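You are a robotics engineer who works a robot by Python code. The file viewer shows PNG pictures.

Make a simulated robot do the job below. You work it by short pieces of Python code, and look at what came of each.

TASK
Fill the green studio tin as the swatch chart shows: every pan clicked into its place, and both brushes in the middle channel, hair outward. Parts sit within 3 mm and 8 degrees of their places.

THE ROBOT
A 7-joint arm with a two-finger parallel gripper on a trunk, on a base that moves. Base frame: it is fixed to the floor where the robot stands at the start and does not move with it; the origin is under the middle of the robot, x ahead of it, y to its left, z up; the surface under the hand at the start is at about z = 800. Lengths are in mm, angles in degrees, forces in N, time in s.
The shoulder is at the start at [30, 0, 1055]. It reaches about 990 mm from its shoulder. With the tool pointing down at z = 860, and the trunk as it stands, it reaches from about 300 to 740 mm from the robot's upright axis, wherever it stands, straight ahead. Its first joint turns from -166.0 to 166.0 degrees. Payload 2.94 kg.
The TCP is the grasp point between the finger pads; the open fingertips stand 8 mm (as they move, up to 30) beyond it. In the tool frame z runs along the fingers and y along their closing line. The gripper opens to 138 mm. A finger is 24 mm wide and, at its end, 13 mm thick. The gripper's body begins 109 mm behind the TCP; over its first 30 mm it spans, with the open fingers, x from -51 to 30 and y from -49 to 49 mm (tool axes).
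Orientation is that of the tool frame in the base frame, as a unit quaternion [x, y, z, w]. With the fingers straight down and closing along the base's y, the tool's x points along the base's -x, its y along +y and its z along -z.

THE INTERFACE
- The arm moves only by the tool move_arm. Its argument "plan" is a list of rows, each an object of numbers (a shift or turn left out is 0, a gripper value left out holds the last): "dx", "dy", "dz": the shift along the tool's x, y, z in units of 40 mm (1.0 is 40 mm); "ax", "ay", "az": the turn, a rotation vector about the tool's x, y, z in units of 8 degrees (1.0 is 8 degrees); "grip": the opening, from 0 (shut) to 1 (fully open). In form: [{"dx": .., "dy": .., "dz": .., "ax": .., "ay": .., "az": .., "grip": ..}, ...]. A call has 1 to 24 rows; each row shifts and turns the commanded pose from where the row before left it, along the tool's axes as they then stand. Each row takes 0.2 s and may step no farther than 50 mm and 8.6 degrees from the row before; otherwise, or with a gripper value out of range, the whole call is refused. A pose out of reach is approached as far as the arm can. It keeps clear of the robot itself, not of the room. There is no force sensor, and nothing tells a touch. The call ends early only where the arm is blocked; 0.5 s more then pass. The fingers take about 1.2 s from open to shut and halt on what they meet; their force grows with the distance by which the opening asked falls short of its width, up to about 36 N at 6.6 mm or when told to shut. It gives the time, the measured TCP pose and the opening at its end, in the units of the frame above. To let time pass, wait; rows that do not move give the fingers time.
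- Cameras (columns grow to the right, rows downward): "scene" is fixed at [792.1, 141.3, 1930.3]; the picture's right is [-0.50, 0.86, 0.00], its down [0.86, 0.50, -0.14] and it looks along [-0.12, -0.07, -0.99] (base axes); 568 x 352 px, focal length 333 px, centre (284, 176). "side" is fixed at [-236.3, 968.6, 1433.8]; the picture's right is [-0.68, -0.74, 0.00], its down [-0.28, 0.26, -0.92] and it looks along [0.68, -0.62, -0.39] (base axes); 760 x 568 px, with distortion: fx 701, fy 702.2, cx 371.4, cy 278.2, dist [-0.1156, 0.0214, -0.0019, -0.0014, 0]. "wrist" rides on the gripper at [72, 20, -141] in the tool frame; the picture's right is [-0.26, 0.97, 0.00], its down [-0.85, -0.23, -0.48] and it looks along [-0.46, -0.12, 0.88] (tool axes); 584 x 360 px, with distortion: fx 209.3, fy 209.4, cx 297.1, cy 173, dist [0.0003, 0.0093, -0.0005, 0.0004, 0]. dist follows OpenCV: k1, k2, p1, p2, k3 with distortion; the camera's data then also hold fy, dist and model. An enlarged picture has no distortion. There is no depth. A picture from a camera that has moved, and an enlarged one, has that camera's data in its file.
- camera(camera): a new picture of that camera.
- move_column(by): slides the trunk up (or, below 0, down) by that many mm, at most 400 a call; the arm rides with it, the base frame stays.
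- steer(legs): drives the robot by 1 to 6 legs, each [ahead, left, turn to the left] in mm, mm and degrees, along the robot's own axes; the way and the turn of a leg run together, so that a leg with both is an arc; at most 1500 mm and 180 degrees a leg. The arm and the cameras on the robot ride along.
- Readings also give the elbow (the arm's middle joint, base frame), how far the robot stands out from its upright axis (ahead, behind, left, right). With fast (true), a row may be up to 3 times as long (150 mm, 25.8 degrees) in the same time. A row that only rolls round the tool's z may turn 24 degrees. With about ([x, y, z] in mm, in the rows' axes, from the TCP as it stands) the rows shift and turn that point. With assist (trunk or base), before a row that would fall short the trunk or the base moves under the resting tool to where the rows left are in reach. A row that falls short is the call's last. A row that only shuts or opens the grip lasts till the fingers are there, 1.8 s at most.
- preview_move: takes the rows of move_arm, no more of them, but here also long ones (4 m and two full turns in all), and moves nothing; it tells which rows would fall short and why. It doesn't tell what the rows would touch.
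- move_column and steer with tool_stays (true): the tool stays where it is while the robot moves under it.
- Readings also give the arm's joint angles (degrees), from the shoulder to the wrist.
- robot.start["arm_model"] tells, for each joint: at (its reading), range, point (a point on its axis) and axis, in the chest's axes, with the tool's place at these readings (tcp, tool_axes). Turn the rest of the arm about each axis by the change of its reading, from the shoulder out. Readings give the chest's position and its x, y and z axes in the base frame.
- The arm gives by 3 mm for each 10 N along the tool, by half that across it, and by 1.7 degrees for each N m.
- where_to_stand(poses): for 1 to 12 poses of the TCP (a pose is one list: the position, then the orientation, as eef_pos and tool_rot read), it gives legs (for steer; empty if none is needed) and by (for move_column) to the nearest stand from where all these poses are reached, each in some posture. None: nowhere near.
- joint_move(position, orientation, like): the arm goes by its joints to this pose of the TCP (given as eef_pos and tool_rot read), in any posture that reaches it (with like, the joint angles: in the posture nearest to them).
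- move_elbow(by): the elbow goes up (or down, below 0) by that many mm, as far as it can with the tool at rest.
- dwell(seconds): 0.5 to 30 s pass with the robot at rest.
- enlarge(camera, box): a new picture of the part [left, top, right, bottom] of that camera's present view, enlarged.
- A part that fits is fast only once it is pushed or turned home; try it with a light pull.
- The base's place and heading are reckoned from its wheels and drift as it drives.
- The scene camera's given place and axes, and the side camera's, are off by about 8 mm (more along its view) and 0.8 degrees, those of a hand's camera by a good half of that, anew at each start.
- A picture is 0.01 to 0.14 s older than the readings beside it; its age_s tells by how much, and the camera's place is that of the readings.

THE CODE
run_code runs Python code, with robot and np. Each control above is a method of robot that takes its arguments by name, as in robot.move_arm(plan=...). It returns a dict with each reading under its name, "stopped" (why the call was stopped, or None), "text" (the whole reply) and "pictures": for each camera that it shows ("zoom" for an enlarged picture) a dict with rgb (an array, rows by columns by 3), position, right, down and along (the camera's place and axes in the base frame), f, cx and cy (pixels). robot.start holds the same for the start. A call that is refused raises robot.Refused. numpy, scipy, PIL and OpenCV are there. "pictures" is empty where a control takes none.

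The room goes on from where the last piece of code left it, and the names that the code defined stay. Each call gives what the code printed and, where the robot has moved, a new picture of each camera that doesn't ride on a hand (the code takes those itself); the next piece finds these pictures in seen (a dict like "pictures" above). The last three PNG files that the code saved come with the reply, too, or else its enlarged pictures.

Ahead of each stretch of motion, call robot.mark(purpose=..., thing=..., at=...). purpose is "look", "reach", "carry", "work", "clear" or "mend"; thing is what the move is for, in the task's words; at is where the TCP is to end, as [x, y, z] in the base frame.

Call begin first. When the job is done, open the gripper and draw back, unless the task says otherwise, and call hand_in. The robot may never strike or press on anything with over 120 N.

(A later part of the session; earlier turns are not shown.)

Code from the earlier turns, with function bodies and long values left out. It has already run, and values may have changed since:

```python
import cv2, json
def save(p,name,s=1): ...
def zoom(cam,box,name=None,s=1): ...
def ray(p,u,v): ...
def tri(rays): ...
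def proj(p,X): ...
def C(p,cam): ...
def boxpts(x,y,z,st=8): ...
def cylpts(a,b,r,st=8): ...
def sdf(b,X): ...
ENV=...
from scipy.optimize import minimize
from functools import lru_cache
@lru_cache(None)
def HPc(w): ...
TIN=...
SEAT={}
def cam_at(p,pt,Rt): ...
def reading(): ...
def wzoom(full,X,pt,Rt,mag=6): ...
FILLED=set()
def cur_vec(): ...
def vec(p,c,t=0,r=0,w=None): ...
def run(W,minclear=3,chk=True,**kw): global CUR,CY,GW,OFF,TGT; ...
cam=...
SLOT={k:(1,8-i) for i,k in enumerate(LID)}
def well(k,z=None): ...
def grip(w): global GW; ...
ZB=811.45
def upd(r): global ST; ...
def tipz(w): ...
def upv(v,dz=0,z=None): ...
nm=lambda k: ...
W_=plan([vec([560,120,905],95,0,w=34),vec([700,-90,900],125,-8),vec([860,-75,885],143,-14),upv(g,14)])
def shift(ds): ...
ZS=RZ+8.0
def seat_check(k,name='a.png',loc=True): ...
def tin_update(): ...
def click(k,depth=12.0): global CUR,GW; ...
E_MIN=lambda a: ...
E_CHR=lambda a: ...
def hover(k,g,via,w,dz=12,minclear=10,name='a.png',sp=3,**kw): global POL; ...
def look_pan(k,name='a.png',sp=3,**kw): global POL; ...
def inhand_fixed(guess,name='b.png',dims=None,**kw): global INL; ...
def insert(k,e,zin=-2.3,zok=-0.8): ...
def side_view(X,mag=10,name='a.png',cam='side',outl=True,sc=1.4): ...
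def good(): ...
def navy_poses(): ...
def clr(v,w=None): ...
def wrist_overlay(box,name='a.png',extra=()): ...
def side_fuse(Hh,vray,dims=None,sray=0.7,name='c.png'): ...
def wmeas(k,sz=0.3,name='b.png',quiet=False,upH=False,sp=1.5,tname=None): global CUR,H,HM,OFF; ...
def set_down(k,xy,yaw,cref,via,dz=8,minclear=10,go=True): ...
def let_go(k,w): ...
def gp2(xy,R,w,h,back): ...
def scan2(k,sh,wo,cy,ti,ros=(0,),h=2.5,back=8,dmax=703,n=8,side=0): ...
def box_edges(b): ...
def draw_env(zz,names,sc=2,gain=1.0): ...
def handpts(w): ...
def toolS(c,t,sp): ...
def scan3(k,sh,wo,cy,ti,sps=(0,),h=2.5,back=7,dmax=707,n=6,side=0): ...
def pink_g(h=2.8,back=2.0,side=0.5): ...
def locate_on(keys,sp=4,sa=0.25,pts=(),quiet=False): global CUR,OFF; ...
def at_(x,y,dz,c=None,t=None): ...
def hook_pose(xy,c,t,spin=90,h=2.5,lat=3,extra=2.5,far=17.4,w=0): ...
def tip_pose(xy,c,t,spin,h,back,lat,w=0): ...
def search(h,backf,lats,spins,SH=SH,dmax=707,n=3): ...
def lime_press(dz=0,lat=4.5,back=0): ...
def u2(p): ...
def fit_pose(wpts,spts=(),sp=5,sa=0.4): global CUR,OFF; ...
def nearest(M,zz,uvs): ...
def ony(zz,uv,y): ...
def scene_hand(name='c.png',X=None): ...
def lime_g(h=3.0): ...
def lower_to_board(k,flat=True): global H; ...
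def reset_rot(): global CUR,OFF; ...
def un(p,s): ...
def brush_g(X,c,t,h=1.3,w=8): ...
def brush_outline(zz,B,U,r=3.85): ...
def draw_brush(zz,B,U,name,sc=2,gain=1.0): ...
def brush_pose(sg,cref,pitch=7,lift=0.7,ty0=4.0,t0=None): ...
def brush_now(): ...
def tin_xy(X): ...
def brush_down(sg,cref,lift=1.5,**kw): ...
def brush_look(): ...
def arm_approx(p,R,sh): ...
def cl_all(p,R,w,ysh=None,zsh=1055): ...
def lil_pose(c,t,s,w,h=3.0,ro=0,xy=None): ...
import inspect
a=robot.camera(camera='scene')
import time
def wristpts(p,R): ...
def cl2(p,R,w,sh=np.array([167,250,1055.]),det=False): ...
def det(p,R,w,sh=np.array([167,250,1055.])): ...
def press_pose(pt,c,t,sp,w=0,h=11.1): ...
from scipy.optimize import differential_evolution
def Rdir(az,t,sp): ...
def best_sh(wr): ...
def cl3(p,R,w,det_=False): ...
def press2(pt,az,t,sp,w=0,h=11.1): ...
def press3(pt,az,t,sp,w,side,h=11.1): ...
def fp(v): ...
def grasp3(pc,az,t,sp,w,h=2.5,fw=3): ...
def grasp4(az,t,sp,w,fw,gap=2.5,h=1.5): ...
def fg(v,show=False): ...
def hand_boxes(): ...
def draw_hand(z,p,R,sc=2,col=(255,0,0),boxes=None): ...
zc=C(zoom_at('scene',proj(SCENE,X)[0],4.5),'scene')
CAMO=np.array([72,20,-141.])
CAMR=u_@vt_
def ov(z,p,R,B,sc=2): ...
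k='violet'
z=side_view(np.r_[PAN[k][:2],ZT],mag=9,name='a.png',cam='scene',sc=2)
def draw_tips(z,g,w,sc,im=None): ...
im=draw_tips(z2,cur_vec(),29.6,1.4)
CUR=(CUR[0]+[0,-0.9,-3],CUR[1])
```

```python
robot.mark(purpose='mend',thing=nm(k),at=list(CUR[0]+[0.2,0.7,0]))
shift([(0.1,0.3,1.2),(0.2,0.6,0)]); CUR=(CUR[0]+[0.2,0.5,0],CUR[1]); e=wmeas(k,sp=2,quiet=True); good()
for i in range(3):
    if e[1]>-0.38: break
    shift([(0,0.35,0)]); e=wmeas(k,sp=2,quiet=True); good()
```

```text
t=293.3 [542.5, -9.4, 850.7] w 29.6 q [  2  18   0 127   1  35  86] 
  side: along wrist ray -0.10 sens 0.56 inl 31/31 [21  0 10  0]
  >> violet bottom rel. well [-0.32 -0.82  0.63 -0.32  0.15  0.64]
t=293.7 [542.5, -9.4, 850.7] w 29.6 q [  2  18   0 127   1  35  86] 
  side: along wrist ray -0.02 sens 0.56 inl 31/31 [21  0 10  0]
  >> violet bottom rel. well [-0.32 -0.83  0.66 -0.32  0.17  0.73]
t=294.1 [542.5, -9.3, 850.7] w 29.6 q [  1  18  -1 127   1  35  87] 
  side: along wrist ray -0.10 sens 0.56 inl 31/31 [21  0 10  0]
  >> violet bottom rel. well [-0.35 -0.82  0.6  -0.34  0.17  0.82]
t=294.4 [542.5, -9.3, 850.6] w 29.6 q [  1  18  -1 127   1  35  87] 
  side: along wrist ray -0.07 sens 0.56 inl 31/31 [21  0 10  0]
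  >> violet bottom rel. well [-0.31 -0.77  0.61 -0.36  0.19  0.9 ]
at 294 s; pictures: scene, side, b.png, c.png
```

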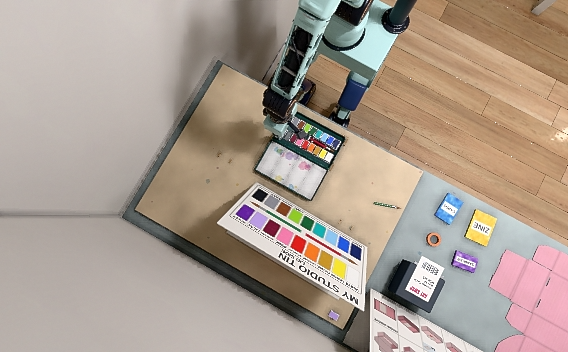

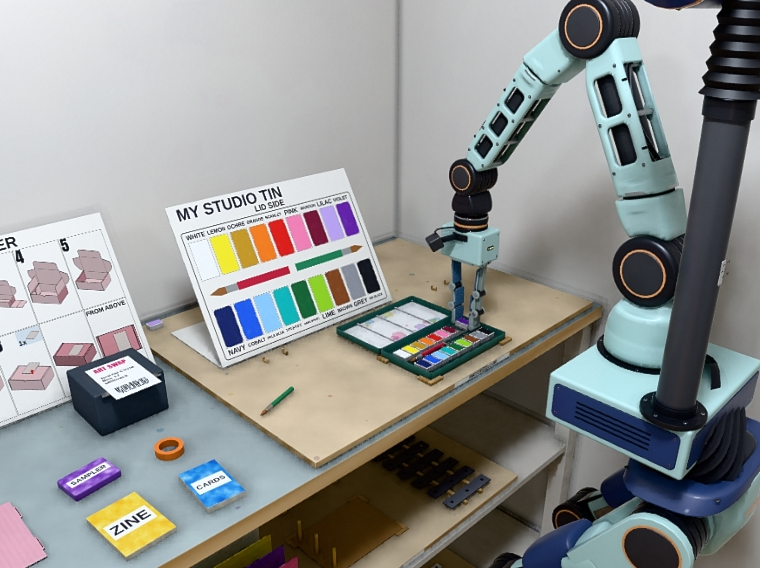

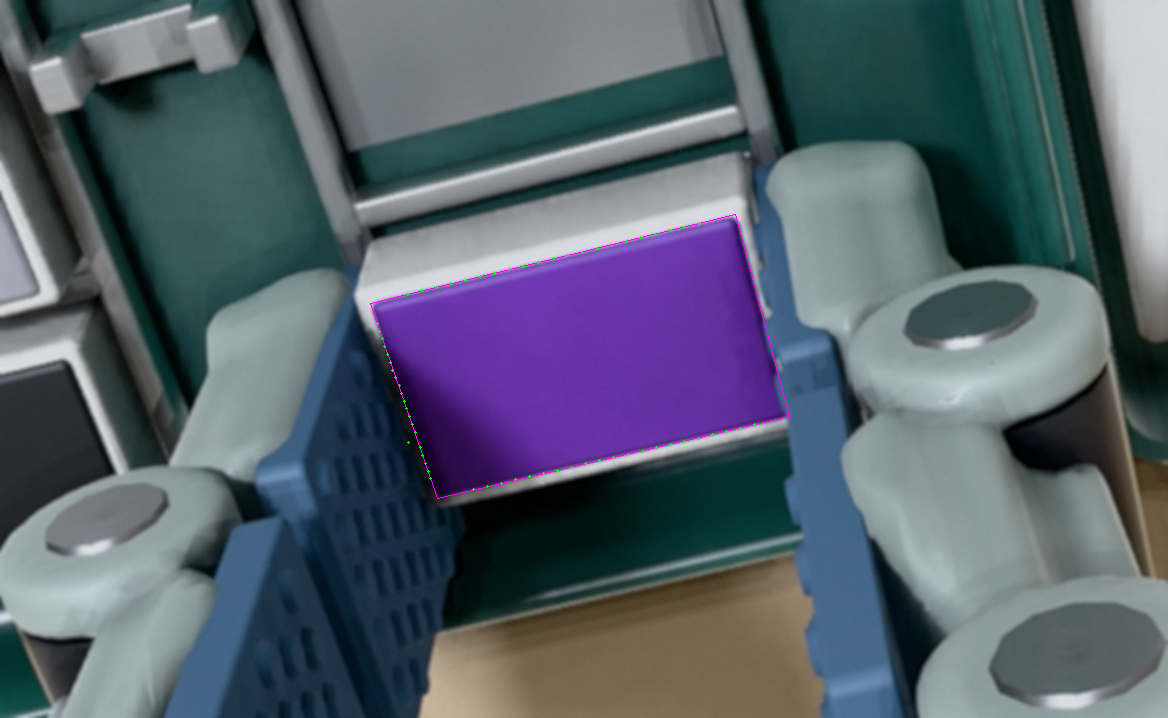

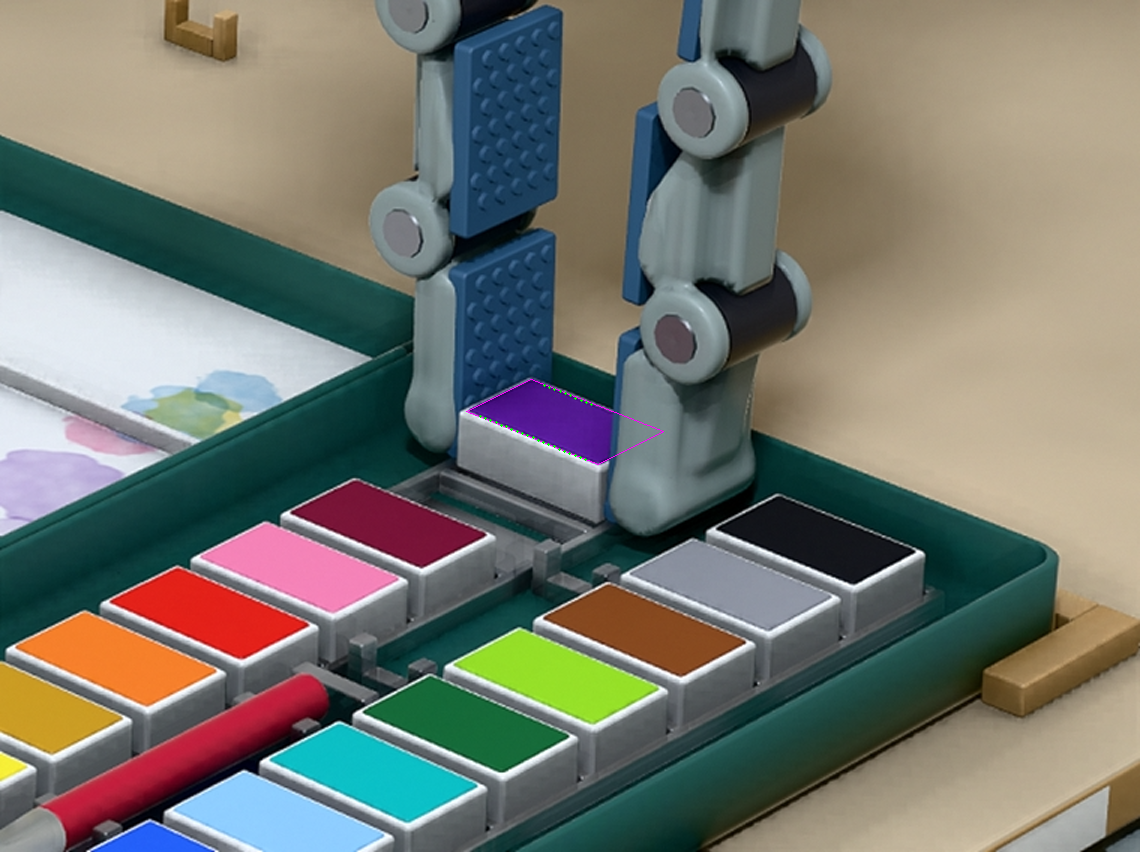

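```python
for i in range(3):
    shift([(0.1,0.3,0.15)]); e=wmeas(k,sp=2,quiet=True); good()
    if e[1]>-0.4: break
```

```text
t=294.9 [542.6, -9.2, 850.6] w 29.6 q [  1  18  -1 127   1  35  87] 
  side: along wrist ray -0.09 sens 0.56 inl 31/31 [21  0 10  0]
  >> violet bottom rel. well [-0.28 -0.74  0.61 -0.37  0.19  0.95]
t=295.2 [542.6, -9.1, 850.6] w 29.6 q [  1  18  -1 127   0  35  87] 
  side: along wrist ray -0.14 sens 0.56 inl 31/31 [21  0 10  0]
  >> violet bottom rel. well [-0.21 -0.67  0.56 -0.36  0.11  0.97]
t=295.7 [541.4, -8.5, 852.0] w 29.6 q [  1  18  -1 127   1  35  87] 
  side: along wrist ray -0.14 sens 0.56 inl 31/31 [21  0 10  0]
  >> violet bottom rel. well [ 0.51  0.62  0.63 -0.36  0.28  0.9 ]
at 296 s; pictures: scene, side, b.png, c.png
```

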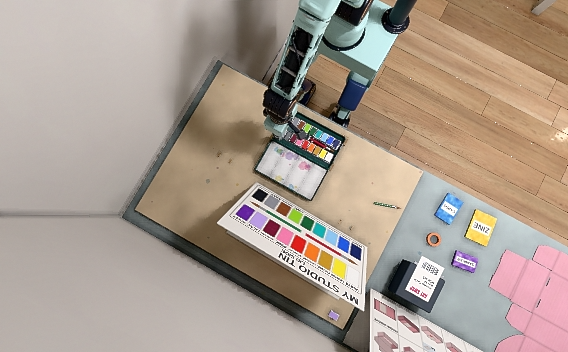

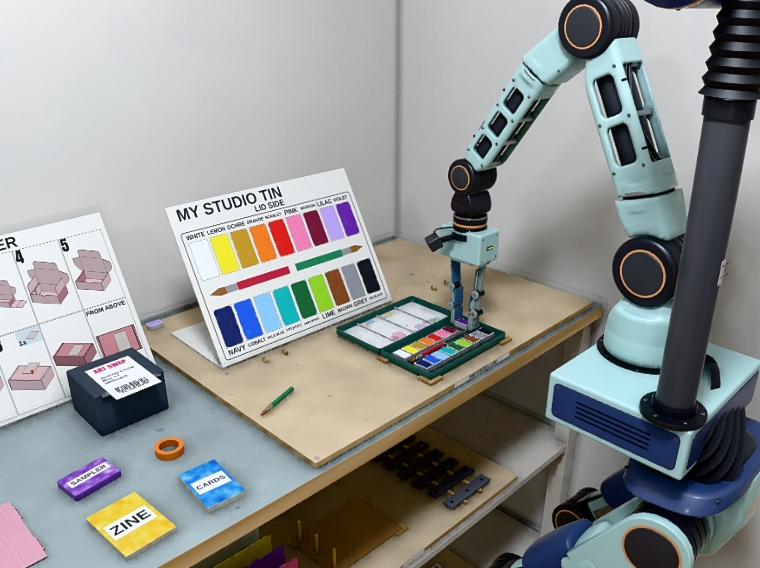

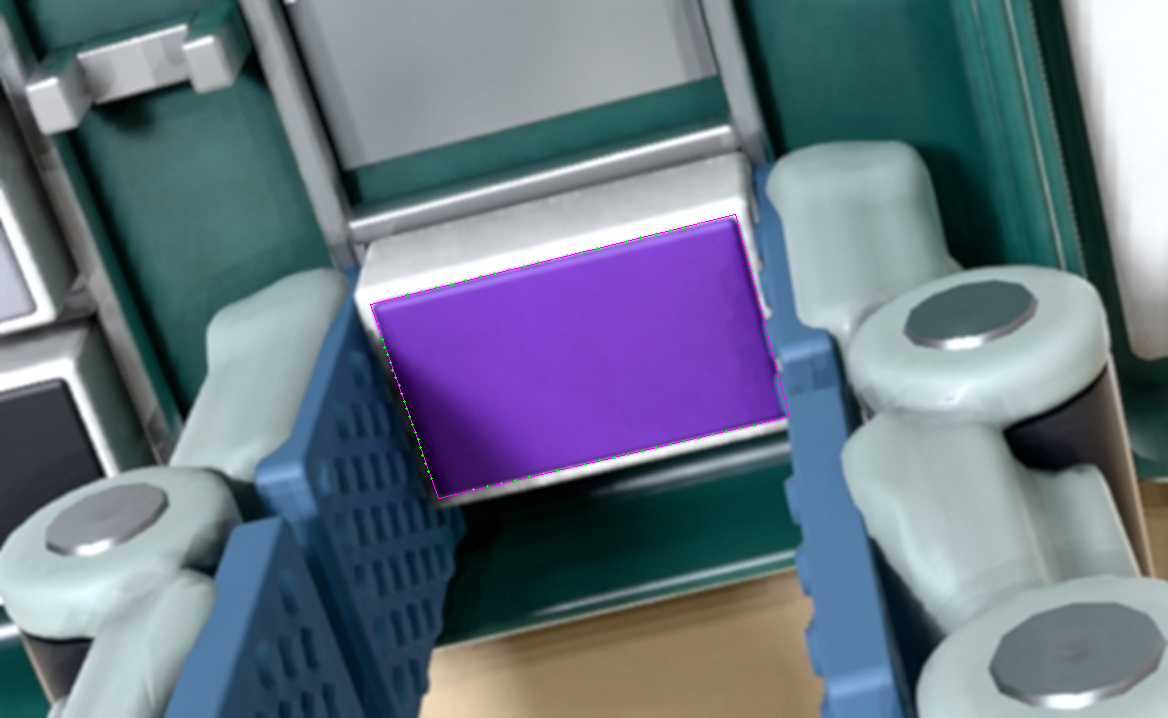

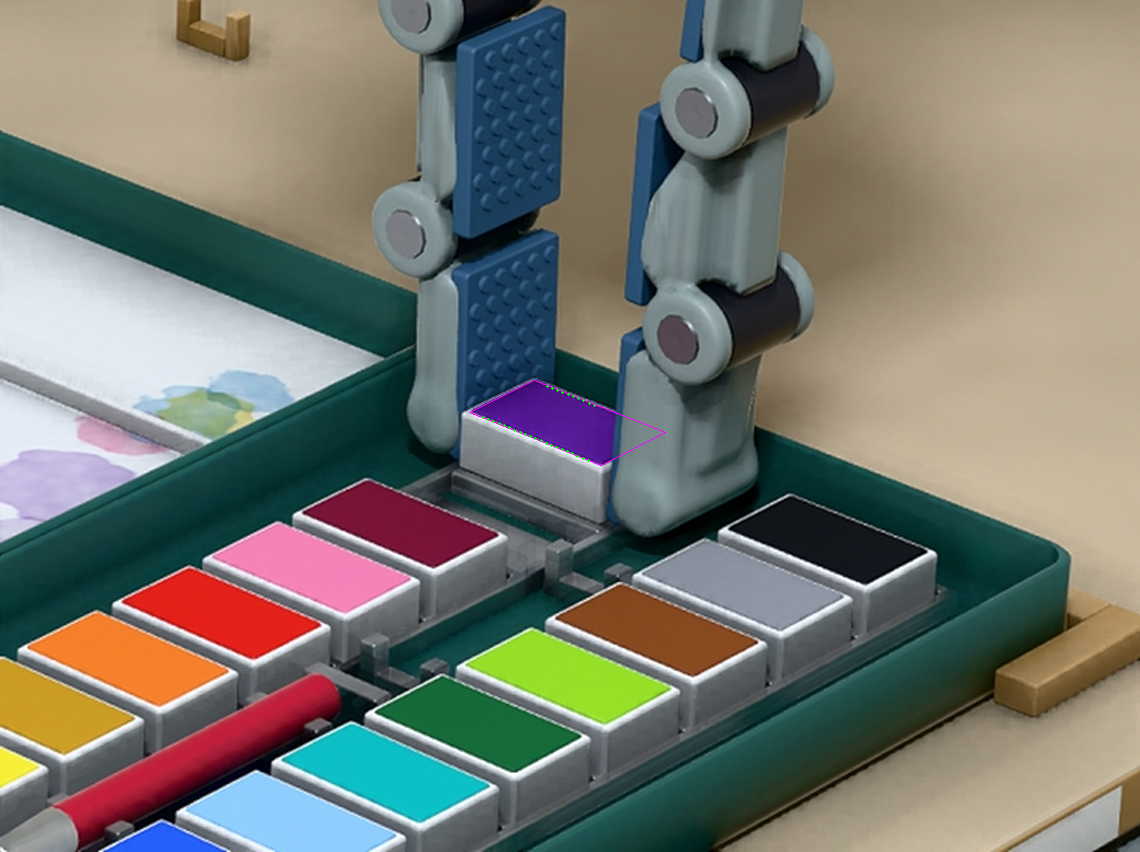

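```python
robot.mark(purpose='mend',thing=nm(k),at=list(CUR[0]+[-0.4,-0.4,4]))
grip(34.5); shift([(-0.4,-0.4,2),(0,0,2)]); CUR=(CUR[0]+[-0.4,-0.4,3.6],CUR[1])
c_=well(k,ZS)
z2=side_view(c_+[0,0,0],mag=16,name='c.png',cam='side',sc=1.6,outl=False)
full=cam_at(reading()[0],*CUR)
zz=wzoom(full,c_+[0,2,0],*CUR,7); save(cv2.resize(zz['rgb'],None,fx=2.2,fy=2.2,interpolation=cv2.INTER_CUBIC),'b.png')
```

```text
t=296.4 [541.6, -7.8, 850.3] w 34.9 q [  1  18  -1 127   1  35  87] 
t=297.0 [543.4, -8.3, 855.9] w 34.9 q [  1  18  -1 127   1  36  87]
at 297 s; pictures: scene, side, c.png, b.png
```

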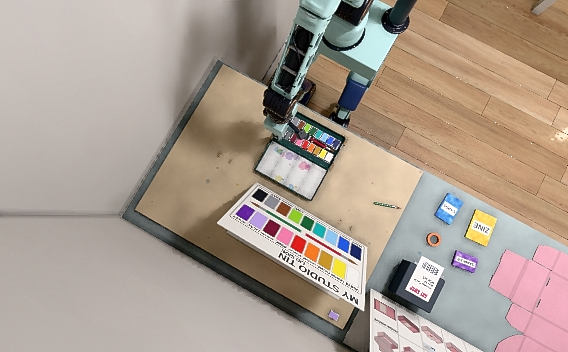

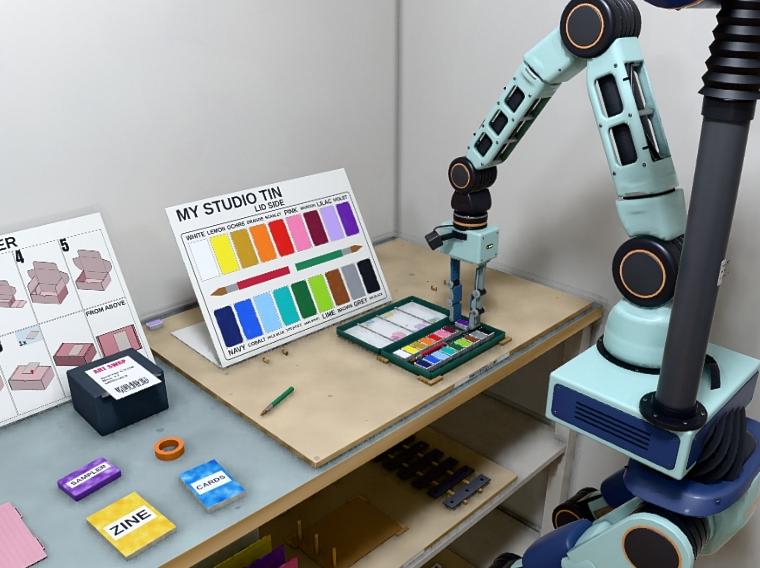

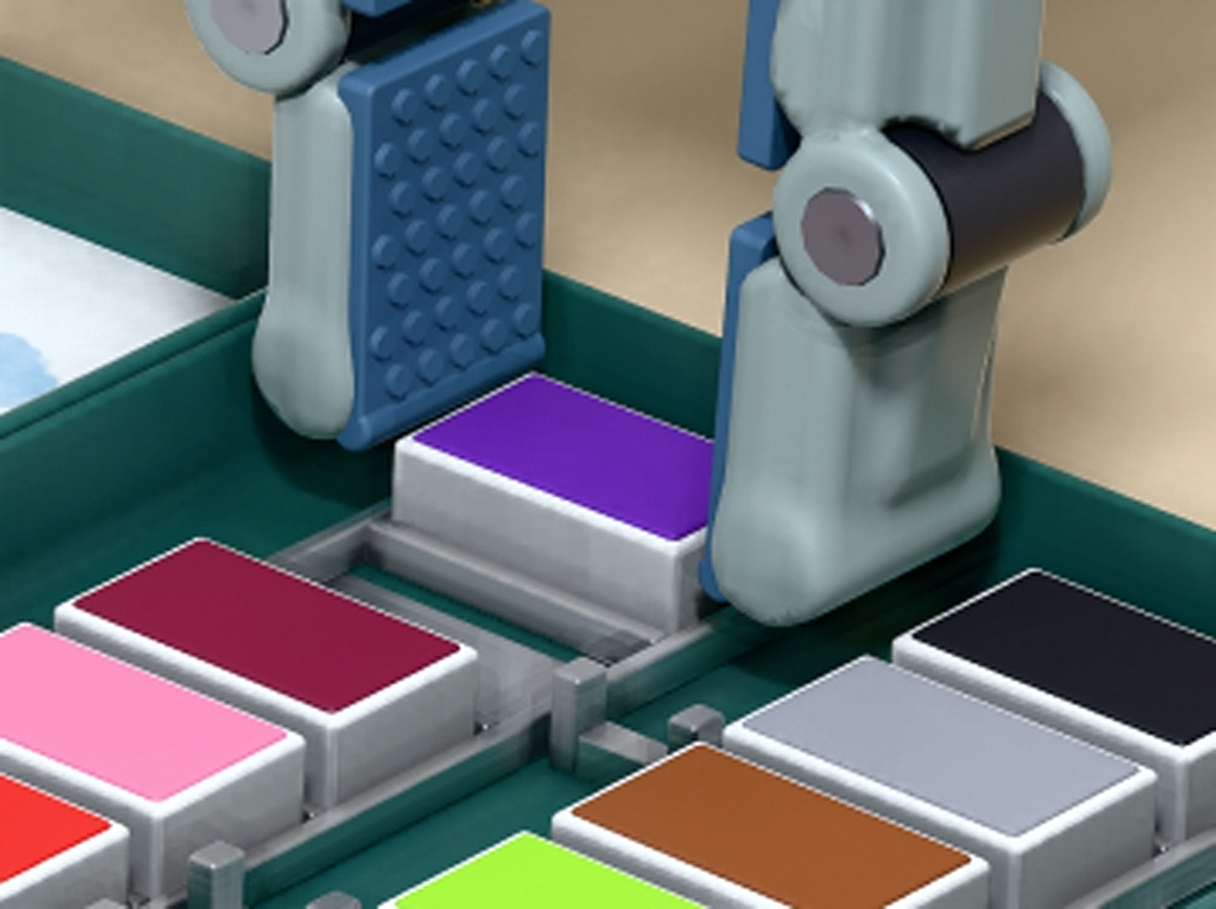

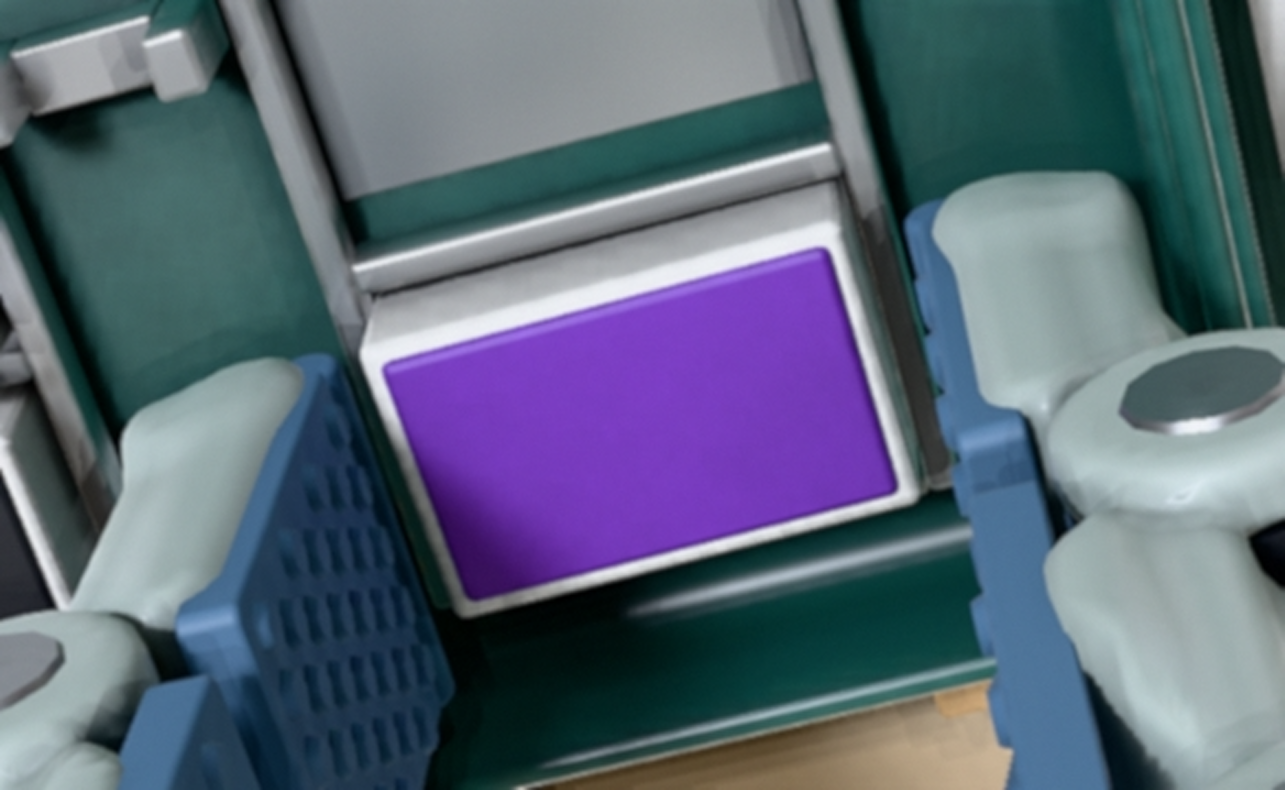

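```python
robot.mark(purpose='clear',thing=nm(k),at=list(CUR[0]+[0,0,9]))
shift([(0,0,4.5),(0,0,4.5)])
FILLED.add(SLOT[k]); SEAT[k]=(np.r_[well(k)[:2],TIN['yaw']],ZS); o=seat_check(k)
assert o and all(np.abs(x[:2]).max()<0.95 and abs(x[2])<2 for n,x in o if n!='scene'),'not seated'
click(k)
```

```text
t=297.7 [543.7, -7.8, 864.5] w 34.9 q [  1  16  -1 126   1  37  87] 
  located [542.74  -8.47 862.85] [ 0.8  -0.31  0.19] shift [ 0.27 -0.04  0.74] sd [0.18 0.18 0.39] seated 8 edges x/y 81 5 mad 0.18
  SEAT violet [('wrist', array([-0.01, -0.07,  0.98])), ('side', array([-0.17,  0.09,  1.03]))]
t=299.0 [540.6, -5.5, 853.9] w 0.2 q [  1  18  -1 127   1  35  87] 
  pressed; reading above contact by 0.6
at 299 s; pictures: scene, side, a.png
```

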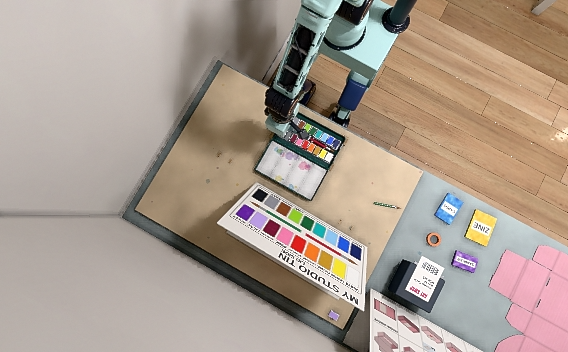

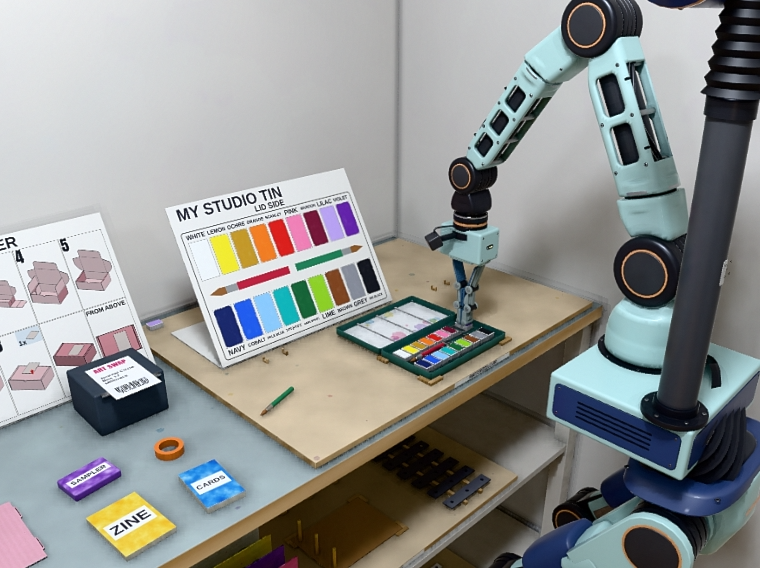

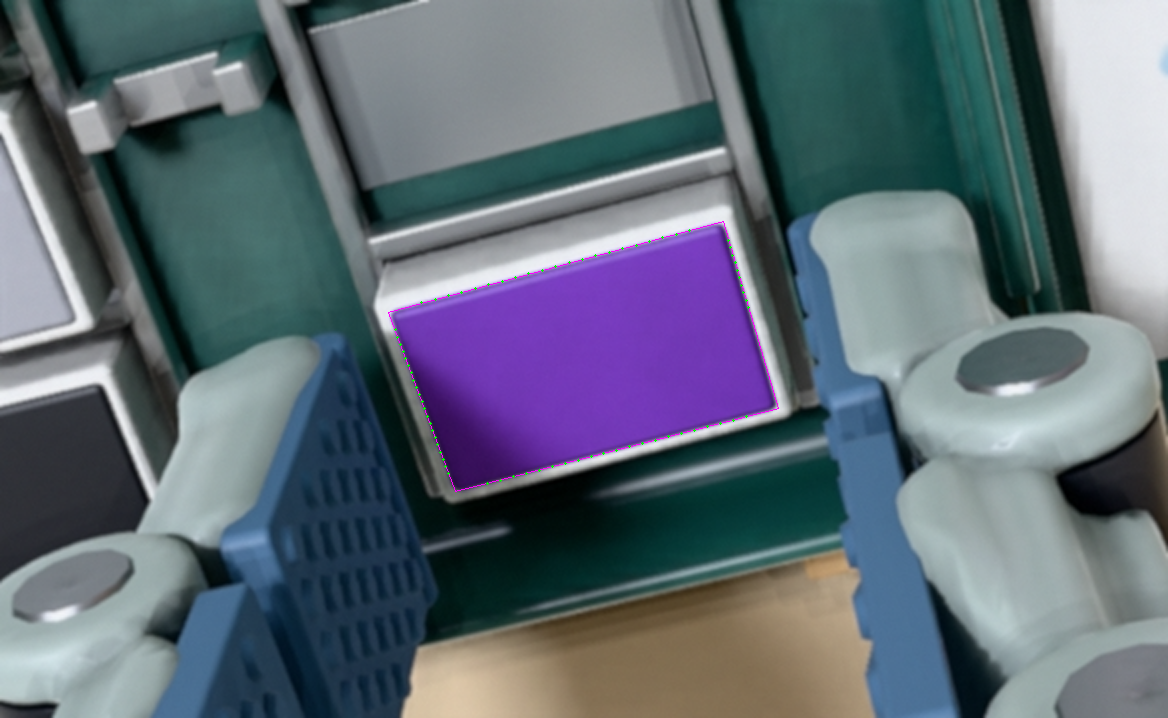

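```python
def rbox(xr,yr,zr,r,st=3):
    P=boxpts(xr,yr,zr,st); lo=np.array([xr[0],yr[0],zr[0]])+r; hi=np.array([xr[1],yr[1],zr[1]])-r
    c=np.clip(P,lo,hi); d=P-c; n=np.linalg.norm(d,axis=1,keepdims=True); return c+d/np.maximum(n,1e-9)*np.minimum(n,r)
BODY2=np.vstack([rbox((-30,30),(-49,49),(-175,-113),3,4),boxpts((-61,-30),(-16,16),(-166,-122),6),boxpts((-14,14),(-14,14),(-30,0),5)@CAMR+CAMO,
   boxpts((30,85),(2,30),(-178,-155),7),cylpts((0,0,-175),(0,0,-200),33),cylpts((0,0,-200),(0,0,-245),38)])
@lru_cache(None)
def HP2(w):
    e=tipz(w); h=w/2; Pn=[]
    a=np.array([h+15.4,e-77]); b=np.array([35.,-115]); t=(b-a)/np.linalg.norm(b-a); n=np.array([-t[1],t[0]]); n*=np.sign(n[0])
    Lk=boxpts((-11.5,11.5),(-7,6),(0,np.linalg.norm(b-a)),4); yz=a+Lk[:,1:2]*n+Lk[:,2:3]*t; Lk=np.c_[Lk[:,0],yz]
    for s in (1,-1):
        f=[boxpts((-12,12),(h,h+13),(e-32,e),4),boxpts((-12,12),(h,h+18),(e-75,e-38),5),cylpts((-13.6,h+14.5,e-37),(13.6,h+14.5,e-37),9.3,4),cylpts((-13.6,h+15,e-77),(13.6,h+15,e-77),9.3,4),Lk,cylpts((-17,35,-117),(17,35,-117),11,4)]
        Pn.append(np.vstack(f)*[1,s,1])
    return np.vstack(Pn+[BODY2])
HPc_old=HPc; HPc=HP2; print(len(HP2(40)))
t0=time.time()
def fg(v,show=False):
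    az,t,sp,w,fw=v; w=int(round(w/2)*2); p,R,hi,hi2,ca=grasp4(az,t,sp,w,fw,gap=3.0,h=2.0)
    c=min(cl3(p,R,w),cl3(p,R,30)); cb=sdf(ENV['cbase'],HPc(w)[:2500]@R.T+p).min()
    need=30*np.cos(np.radians(90-ca))+19*abs(np.sin(np.radians(90-ca)))+6
    if show: print(np.round(v,1),'clear %.1f hi %.1f %.1f ca %.0f cb %.1f'%(c,hi,hi2,ca,cb),np.round(p),cl3(p,R,w,True))
    return -c+2*max(0,hi-6.0)+2*max(0,hi2-7)+max(0,90-ca-22)+max(0,need-w)
for lo in (165,-15):
    r=differential_evolution(fg,[(-30,-5),(35,72),(lo,lo+30),(38,80),(-2,9)],popsize=10,maxiter=40,seed=2,polish=False,tol=1e-3); fg(r.x,True)
print(time.time()-t0)
for sp0 in (170,178):
    f=lambda v:-cl3(*press2(np.array([974,429]),v[0],v[1],sp0),0)
    r=minimize(f,[-24,60],method='Nelder-Mead',options=dict(maxfev=130,initial_simplex=np.array([-24,60])+np.vstack([np.zeros(2),np.diag([-6,-8])]))); print('press',sp0,r.x,-r.fun,cl3(*press2(np.array([974,429]),*r.x,sp0),0,True))
```

```text
5566
[-22.9  40.4 174.1  78.4   8.6] clear 6.1 hi 5.5 3.9 ca 72 cb 31.4 [969. 418. 847.] chart 6.1 at [ -29   48 -174]; sign2 6.1 at [  -6  -49 -117]; ribL 34.1 at [-14  63 -48] d=642
[-23.6  39.8  -6.8  79.7   8. ] clear 6.1 hi 6.0 4.1 ca 72 cb 31.5 [969. 418. 847.] chart 6.2 at [  29  -48 -174]; sign2 6.1 at [  10   49 -117]; ribL 33.0 at [ 14 -64 -48] d=645
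47.179043769836426
press 170 [-22.36  63.02] 9.04317847130994 chart 9.0 at [  26   49 -163]; sign2 9.0 at [-12 -36 -99]; printer 25.1 at [ -29  -48 -167] d=566
press 178 [-24.68  58.06] 7.023837703091104 chart 7.0 at [  26   49 -163]; sign2 7.0 at [-11 -36 -99]; printer 38.7 at [ -29  -48 -160] d=580
at 299 s; pictures: none, as the robot has not moved
```

```python
UU=np.array([0.5,0,0.866]); NN=np.array([0.866,0,-0.5])
OB=['chart','sign2','printer','ribL']
def cl4(p,R,w,sh=np.array([167,260,1055.]),soft=False):
    wr=p-272*R[:,2]; d=np.linalg.norm(wr-sh)
    A,_=arm_approx(p,R,sh if d<711 else wr+(sh-wr)*711/d); X=np.vstack([HPc(int(w))@R.T+p,A]); c=np.array([sdf(ENV[k_],X).min() for k_ in OB])
    return c,d
def bodyc(p,R): return p-144*R[:,2]
def march(v0,steps,w=30,show=True):
    p,R,*_=grasp4(*v0,gap=3.0,h=2.0); b=bodyc(p,R); az,t,sp=v0[:3]; out=[np.r_[p,az,t,sp]]
    tip=p+R@[0,0,30]; n0=tip@NN; u0=tip@UU; y=tip[1]; prev=np.array([y,az,t,sp]); vel=np.zeros(4)
    for dn,du in steps:
        def mk(x):
            R=Rdir(*x[1:]); T=(n0-dn)*NN+(u0+du)*UU+[0,x[0],0]; return T-R@[0,0,30],R
        def f(x):
            c,d=cl4(*mk(x),w); return -np.minimum(c,30).min()+0.012*np.sum(((x-prev-0.5*vel)/[2,1,1,1.2])**2)+0.002*(x[3]-v0[2])**2
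        r=minimize(f,prev,method='Nelder-Mead',options=dict(maxfev=160,initial_simplex=prev+np.vstack([np.zeros(4),np.diag([-3,-2,2,2])])))
        vel=r.x-prev; prev=r.x; p,R=mk(prev); out.append(np.r_[p,prev[1:]]); c,d=cl4(p,R,w)
        if show: print(dn,du,np.round(p),np.round(prev[1:],1),np.round(c,1),'d %.0f'%d)
    return np.array(out)
t0=time.time()
steps=[(0,16),(3,17),(6,18),(10,18),(15,18),(20,18),(30,18),(40,18),(50,18),(60,18),(75,18),(90,15),(110,10),(130,5)]
A1=march([-22.9,40.4,174.1,78,8.6],steps)
def fg2(v,show=False): return fg([v[0],v[1],v[2],42,v[3]],show)
r=differential_evolution(fg2,[(-22,-5),(40,68),(170,190),(0,9)],popsize=8,maxiter=25,seed=2,polish=False); fg2(r.x,True)
A2=march([*r.x[:3],42,r.x[3]],steps); print(time.time()-t0)
```

```text
0 16 [977. 410. 860.] [-27.5  40.6 165.9] [ 7.9  7.9 95.2 58.9] d 693
3 17 [978. 397. 863.] [-35.9  38.1 161.1] [ 10.2  10.2 105.6  54.8] d 715
6 18 [977. 394. 867.] [-40.1  35.1 158.6] [ 10.9  10.9 114.7  54.4] d 730
10 18 [975. 393. 869.] [-42.4  33.7 157.1] [ 11.3  11.3 117.7  52.6] d 736
15 18 [972. 388. 872.] [-48.5  31.5 153.4] [ 12.3  12.3 125.2  49.1] d 751
20 18 [970. 379. 875.] [-55.8  31.2 149.4] [ 13.7  13.7 131.7  44.2] d 763
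30 18 [968. 368. 883.] [-76.6  14.8 151.5] [ 26.2  38.5 184.4  37.7] d 809
40 18 [961. 365. 889.] [-94.3  12.5 159.9] [ 30.   39.7 194.5  33.3] d 822
50 18 [954. 377. 894.] [-106.7   12.4  161.9] [ 30.   30.  185.6  30. ] d 829
60 18 [947. 381. 898.] [-123.2   13.1  153.8] [ 30.   30.  176.6  30. ] d 839
75 18 [937. 381. 905.] [-137.7   16.6  143.8] [ 28.6  28.6 171.2  28.6] d 853
90 15 [927. 382. 909.] [-154.4   23.2  137.3] [ 30.   30.  165.2  30. ] d 879
110 10 [910. 391. 914.] [-166.2   28.2  124.7] [ 31.3  30.  151.5  30. ] d 888
130 5 [892. 393. 918.] [-168.9   32.1  118. ] [ 27.7  28.2 145.   27.7] d 887
[-12.9  47.2 179.4  42.    9. ] clear 5.8 hi 2.5 2.1 ca 77 cb 30.6 [969. 434. 843.] chart 5.9 at [ -26   45 -175]; sign2 5.8 at [  26  -48 -114] d=610
0 16 [977. 434. 857.] [-13.   46.9 179.5] [ 5.9  5.9 77.  62.8] d 654
3 17 [977. 432. 861.] [-15.5  41.7 180. ] [ 4.8  4.8 84.9 64.8] d 673
6 18 [977. 428. 865.] [-19.   37.5 181.2] [ 4.4  4.6 93.5 65.7] d 690
10 18 [974. 428. 867.] [-21.2  36.4 181.8] [ 3.8  3.8 93.6 68. ] d 695
15 18 [970. 431. 870.] [-22.3  36.2 183.1] [ 4.   4.  91.4 70.1] d 695
20 18 [966. 432. 873.] [-24.2  35.3 184.3] [ 4.1  4.1 91.6 71.7] d 698
30 18 [960. 434. 879.] [-28.4  30.9 184.5] [  4.1   4.1 101.3  72.5] d 714
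40 18 [950. 430. 882.] [-33.2  37.  177.3] [ 5.3  5.3 85.3 64.9] d 697
50 18 [940. 423. 885.] [-37.6  43.3 162.7] [10.9 10.9 75.2 53.9] d 684
60 18 [932. 422. 890.] [-41.2  44.3 159.3] [12.5 12.5 74.3 51. ] d 685
75 18 [917. 422. 894.] [-44.2  52.4 160.3] [15.7 15.6 56.5 44.2] d 673
90 15 [902. 420. 896.] [-46.5  59.3 156. ] [21.1 21.1 45.9 37.6] d 662
110 10 [882. 430. 899.] [-48.6  64.4 159.4] [22.4 22.4 27.8 45.5] d 657
130 5 [865. 443. 905.] [-55.5  64.8 160.2] [24.9 24.9 24.9 58.6] d 680
30.51642942428589
at 299 s; pictures: none, as the robot has not moved
```

```python
SHB=np.array([158,300,1055.])
def pose6(x): return x[:3],Rdir(*x[3:6])
def wcost(x,w,m=15):
    p,R=pose6(x); wr=p-272*R[:,2]; d=np.linalg.norm(wr-SHB); X=HPc(int(w))@R.T+p; c=0
    for k_ in OB:
        b=ENV[k_]; s=sdf(b,X); s0=s.min(); mm=m if k_ in('chart','sign2') else 22
        if s0<mm+4:
            s=s[s<s0+4]; sm=s0-0.5*np.log(np.exp(-(s-s0)/0.5).sum())+1.2; c+=max(0,mm-sm)**3/30
    return c+0.05*max(0,d-690)**2+0.3*max(0,ZB+17-X[:2600,2].min())**2
def traj_opt(X0,ws,it=60,lam=0.05):
    X=X0.copy(); N=len(X); sc=np.array([1,1,1,.45,.45,.8])   # degrees per mm-equivalent
    def F(v):
        Y=X.copy(); Y[1:-1]=v.reshape(-1,6)*sc; G=np.zeros((N,6)); c=0
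        for i in range(1,N-1):
            c0=wcost(Y[i],ws[i]); c+=c0
            if c0>0:
                for j in range(6):
                    y=Y[i].copy(); y[j]+=0.2*sc[j]; G[i,j]+=(wcost(y,ws[i])-c0)/0.2
        Z=Y/sc; D2=Z[2:]-2*Z[1:-1]+Z[:-2]; D1=Z[1:]-Z[:-1]; c+=lam*(D2**2).sum()+0.25*lam*(D1**2).sum()
        G[2:]+=2*lam*D2; G[1:-1]-=4*lam*D2; G[:-2]+=2*lam*D2; G[1:]+=.5*lam*D1; G[:-1]-=.5*lam*D1
        return c,G[1:-1].ravel()
    r=minimize(F,(X[1:-1]/sc).ravel(),jac=True,method='L-BFGS-B',options=dict(maxiter=it,maxfun=int(it*1.3))); X[1:-1]=r.x.reshape(-1,6)*sc; print('cost',r.fun,r.nit)
    return X
def show_traj(X,ws):
    for i,(x,w) in enumerate(zip(X,ws)):
        c,d=cl4(*pose6(x),w,SHB); cm=min(cl4(*pose6(x+(X[i+1]-x)*a),round(w+(ws[i+1]-w)*a),SHB)[0].min() for a in (.25,.5,.75)) if i+1<len(X) else 0
        p,R=pose6(x); print(i,np.round(x,1),'w',w,np.round(c,1),'mid %.1f'%cm,'d %.0f'%d,'low %.1f'%((HPc(w)@R.T+p)[:,2].min()-ZB))
t0=time.time()
p,R,*_=grasp4(-22.9,40.4,174.1,78,8.6,gap=3.0,h=2.0); G0=np.r_[p,-22.9,40.4,174.1]
K=np.array([G0+np.r_[16*UU,0,0,0],[975,408,861,-29,41,165],[962,408,870,-36,42,161],[940,420,880,-39,45,161],[915,424,890,-43,52,160],[880,432,897,-45,56,160],[830,455,905,-48,54,165],[780,475,915,-50,50,170]])
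s_=np.r_[0,np.cumsum(np.linalg.norm(np.diff(K,axis=0)/[1,1,1,.45,.45,.8],axis=1))]; u=np.linspace(0,1,16)**1.4*s_[-1]
X0=np.array([[np.interp(x,s_,K[:,j]) for j in range(6)] for x in u]); WS=[78,70,56,42]+[30]*12
TR=traj_opt(X0,WS,it=45); show_traj(TR,WS); print(time.time()-t0)
sc_=C(robot.camera(camera='scene')['pictures']['scene'],'scene')
```

```text
cost 147.6930084787497 45
0 [976.8 418.3 860.4 -22.9  40.4 174.1] w 78 [ 6.1  6.  90.8 40.3] mid 6.5 d 683 low 16.9
1 [980.9 395.6 862.3 -31.5  45.4 169. ] w 70 [ 9.  10.  90.4 33.6] mid 9.4 d 687 low 16.0
2 [979.3 378.6 863.6 -38.5  49.6 165. ] w 56 [10.7 11.9 86.  30.7] mid 8.7 d 691 low 16.0
3 [969.7 371.4 866.2 -44.3  53.2 161.4] w 42 [ 9.6 10.1 76.7 28.2] mid 9.4 d 693 low 18.9
4 [954.6 373.4 871.7 -47.9  55.5 158.3] w 30 [10.2 10.1 66.5 24.9] mid 10.1 d 690 low 25.6
5 [938.7 382.6 877.9 -49.4  56.7 157.6] w 30 [11.2 10.3 57.6 19.3] mid 9.9 d 683 low 31.7
6 [924.7 396.  882.4 -49.9  57.3 157.7] w 30 [13.2 15.5 49.9 23. ] mid 13.2 d 676 low 36.4
7 [911.4 409.7 886.3 -49.2  57.2 158.6] w 30 [16.2 18.4 44.7 29.2] mid 18.4 d 667 low 40.5
8 [898.6 422.5 889.7 -48.1  56.3 159.8] w 30 [23.3 17.6 41.1 40. ] mid 17.1 d 658 low 44.2
9 [885.5 434.  893.  -47.2  55.  161.2] w 30 [23.5 18.8 40.4 49.6] mid 20.5 d 648 low 47.6
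10 [870.7 444.5 896.3 -46.7  53.5 162.4] w 30 [21.2 19.2 43.8 60. ] mid 18.6 d 639 low 51.0
11 [854.3 454.5 899.6 -46.6  52.1 163.5] w 30 [20.7 21.6 49.8 69.9] mid 19.8 d 631 low 54.4
12 [836.8 463.1 903.  -46.8  50.9 164.9] w 30 [17.1 32.3 46.6 78.6] mid 11.9 d 622 low 58.0
13 [818.2 469.7 906.7 -47.3  50.1 166.6] w 30 [12.6 40.3 45.4 86.8] mid 13.0 d 612 low 62.0
14 [799.2 473.5 910.7 -48.4  49.9 168.2] w 30 [12.5 54.8 43.9 95.7] mid 6.4 d 602 low 66.5
15 [780. 475. 915. -50.  50. 170.] w 30 [  7.2  72.   46.3 105.6] mid 0.0 d 593 low 71.5
18.263670682907104
at 299 s; pictures: none, as the robot has not moved
```

```python
sd_=C(robot.camera(camera='side')['pictures']['side'],'side')
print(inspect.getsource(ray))
M_,er=tri([ray(sc_,(396,21)),ray(sd_,(671,405))]); print('mast foot',M_,er)
cam=np.array(sd_['position']); W_=well('lilac')
for yb in (280,300,320):
    m=M_[:2]+[-10,yb]; d=(W_-cam)[:2]; d/=np.linalg.norm(d); v=m-cam[:2]; print(yb,'mast off the sight line by',v[0]*d[1]-v[1]*d[0])
z=zoom('side',[380,330,760,568]); save(z,'a.png',1.5)
z=zoom('scene',[270,40,470,200]); zc=C(z,'scene'); im=cv2.resize(zc['rgb'],None,fx=2,fy=2,interpolation=cv2.INTER_CUBIC)
a=np.linspace(-1.2,1.2,50)
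for c_,col in (((141,0),(255,0,0)),((131,300),(0,0,255))):
    q=(proj(zc,np.c_[c_[0]+283*np.cos(a),c_[1]+283*np.sin(a),np.full(50,100)])+.5)*2-.5; cv2.polylines(im,[np.round(q).astype(np.int32)],False,col,1,cv2.LINE_AA)
save(im,'b.png')
```

```text
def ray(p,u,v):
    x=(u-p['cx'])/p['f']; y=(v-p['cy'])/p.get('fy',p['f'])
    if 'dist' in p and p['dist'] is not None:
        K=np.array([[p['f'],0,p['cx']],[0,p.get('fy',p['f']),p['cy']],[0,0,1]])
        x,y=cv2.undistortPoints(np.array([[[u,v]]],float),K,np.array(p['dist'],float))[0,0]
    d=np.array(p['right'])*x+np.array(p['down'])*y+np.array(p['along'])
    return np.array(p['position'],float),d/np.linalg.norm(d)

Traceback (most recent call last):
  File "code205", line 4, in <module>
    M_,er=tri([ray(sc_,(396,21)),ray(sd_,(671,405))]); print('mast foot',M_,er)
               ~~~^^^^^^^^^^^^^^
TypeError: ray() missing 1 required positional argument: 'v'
at 299 s; pictures: none, as the robot has not moved
```

```python
M_,er=tri([ray(sc_,396,21),ray(sd_,671,405)]); print('mast foot',M_,er)
cam=np.array(sd_['position']); W_=well('lilac')
for yb in (280,300,320):
    m=M_[:2]+[-10,yb]; d=(W_-cam)[:2]; d/=np.linalg.norm(d); v=m-cam[:2]; print(yb,'mast off the sight line by',v[0]*d[1]-v[1]*d[0])
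z=zoom('side',[380,330,760,568]); save(z,'a.png',1.5)
z=zoom('scene',[270,40,470,200]); zc=C(z,'scene'); im=cv2.resize(zc['rgb'],None,fx=2,fy=2,interpolation=cv2.INTER_CUBIC)
a=np.linspace(-1.2,1.2,50)
for c_,col in (((141,0),(255,0,0)),((131,300),(0,0,255))):
    q=(proj(zc,np.c_[c_[0]+283*np.cos(a),c_[1]+283*np.sin(a),np.full(50,100)])+.5)*2-.5; cv2.polylines(im,[np.round(q).astype(np.int32)],False,col,1,cv2.LINE_AA)
save(im,'b.png')
```

```text
mast foot [ 60.52 137.88 921.29] [0.8, 0.8]
280 mast off the sight line by 126.67909863539137
300 mast off the sight line by 114.05639255136401
320 mast off the sight line by 101.4336864673366
at 299 s; pictures: a.png, b.png
```

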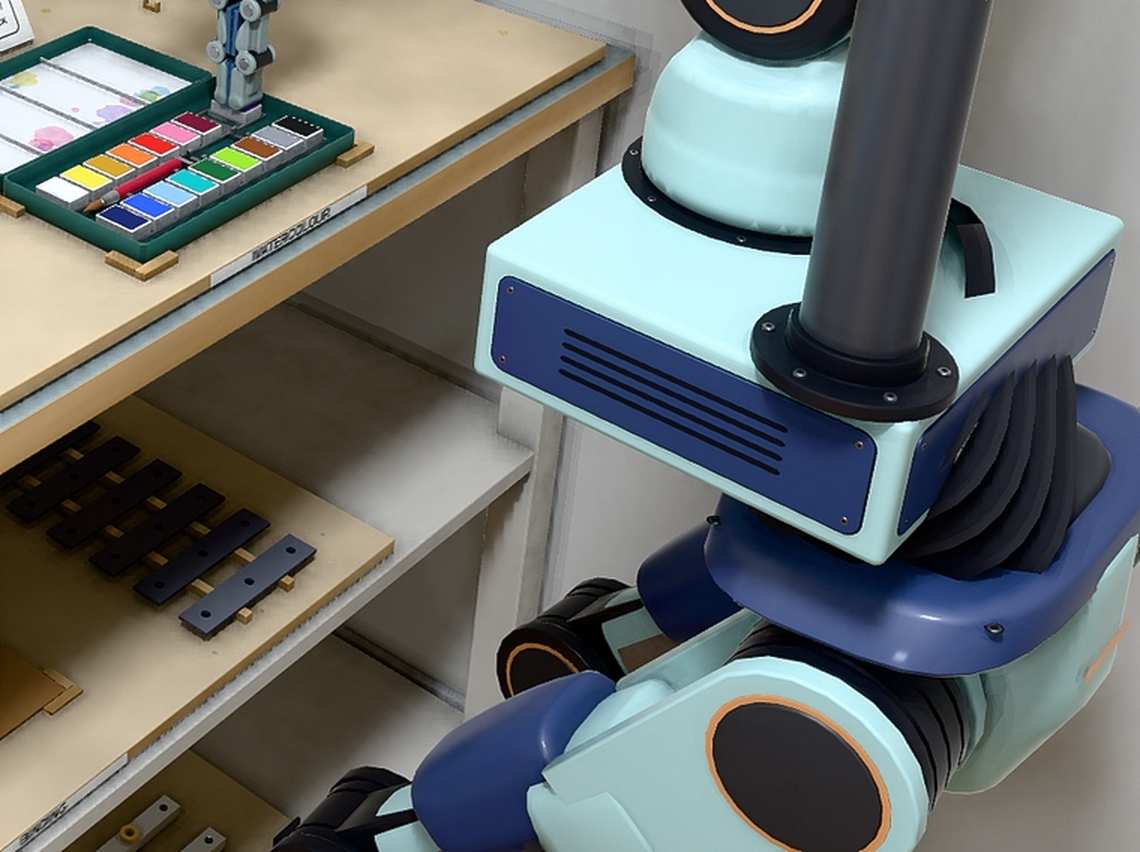

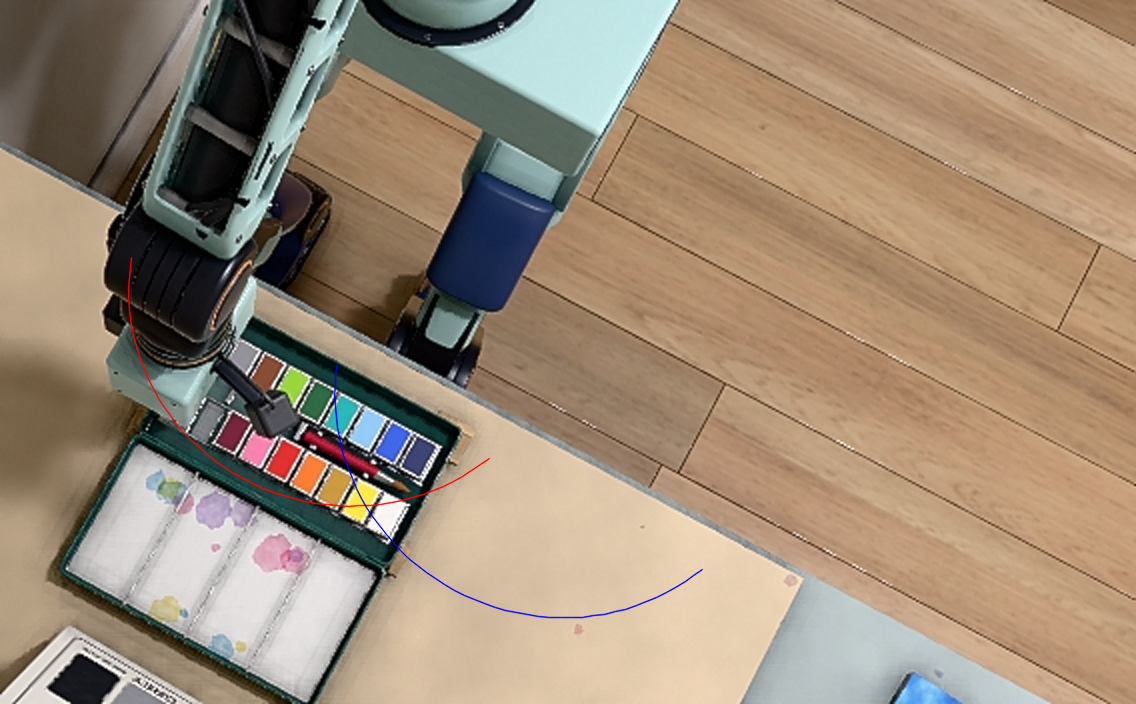

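```python
robot.mark(purpose='clear',thing=nm('violet'),at=[538,0,915])
c0=cur_vec(); W=np.array([upv(c0,9),upv(c0,20),vec(c0[:3]+[-1,2,46],c0[3]+4,0,0,15),vec(c0[:3]+[-2,5,66],c0[3]+10,0,0,30),vec(c0[:3]+[-3,6,73],c0[3]+13,0,0,30)])
run(W,minclear=20)
print(tin_update()); o=seat_check('violet')
robot.mark(purpose='reach',thing=nm('lilac'),at=[528,330,915])
r=upd(robot.steer(legs=[[-10,330,0]])); print(r['text'])
```

```text
check rows 5 {} low 819.8 ik 0.0 d 381..393 q [  2.  10.   1. 124.  -0.  45.  76.]
t=300.4 [537.5, 1.5, 915.9] w 30.0 q [  2  10   1 125   0  45  76] 
  reading-target [-2.24  0.23  0.2   0.08 -0.08  0.17]
None
  located [537.96   0.12 914.67] [13.91  0.05  0.01] shift [-0.44  0.17 -1.05] sd [0.32 0.33 0.3 ] seated 10 edges x/y 90 8 mad 0.12
  SEAT violet [('wrist', array([-0.03, -0.17,  1.04])), ('side', array([-0.28, -0.1 ,  0.93]))]
t=303.7 [527.8, 327.1, 916.1] w 30.0 q [  2  10   1 125   0  46  76] 
clock: 303.7
eef_pos: [527.8, 327.1, 916.1]
tool_rot: [0.618, 0.786, 0.003, -0.001]
opening: 30.0
joint angles: [1.6, 9.5, 1.3, 124.9, 0.3, 45.5, 75.6]
elbow: [253.0, 328.3, 1407.6]
trunk travel left (down, up): [-279.0, 175.0]
robot x, y, heading: [129.4, 329.0, -0.1]
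stands out: [451.0, 283.0, 283.0, 283.0]
chest position: [129.1, 328.6, 1059.0]
chest axes: [[1.0, -0.0016, 0.0002], [0.0016, 1.0, -0.0007], [-0.0002, 0.0007, 1.0]]
at 304 s; pictures: scene, side, a.png
```

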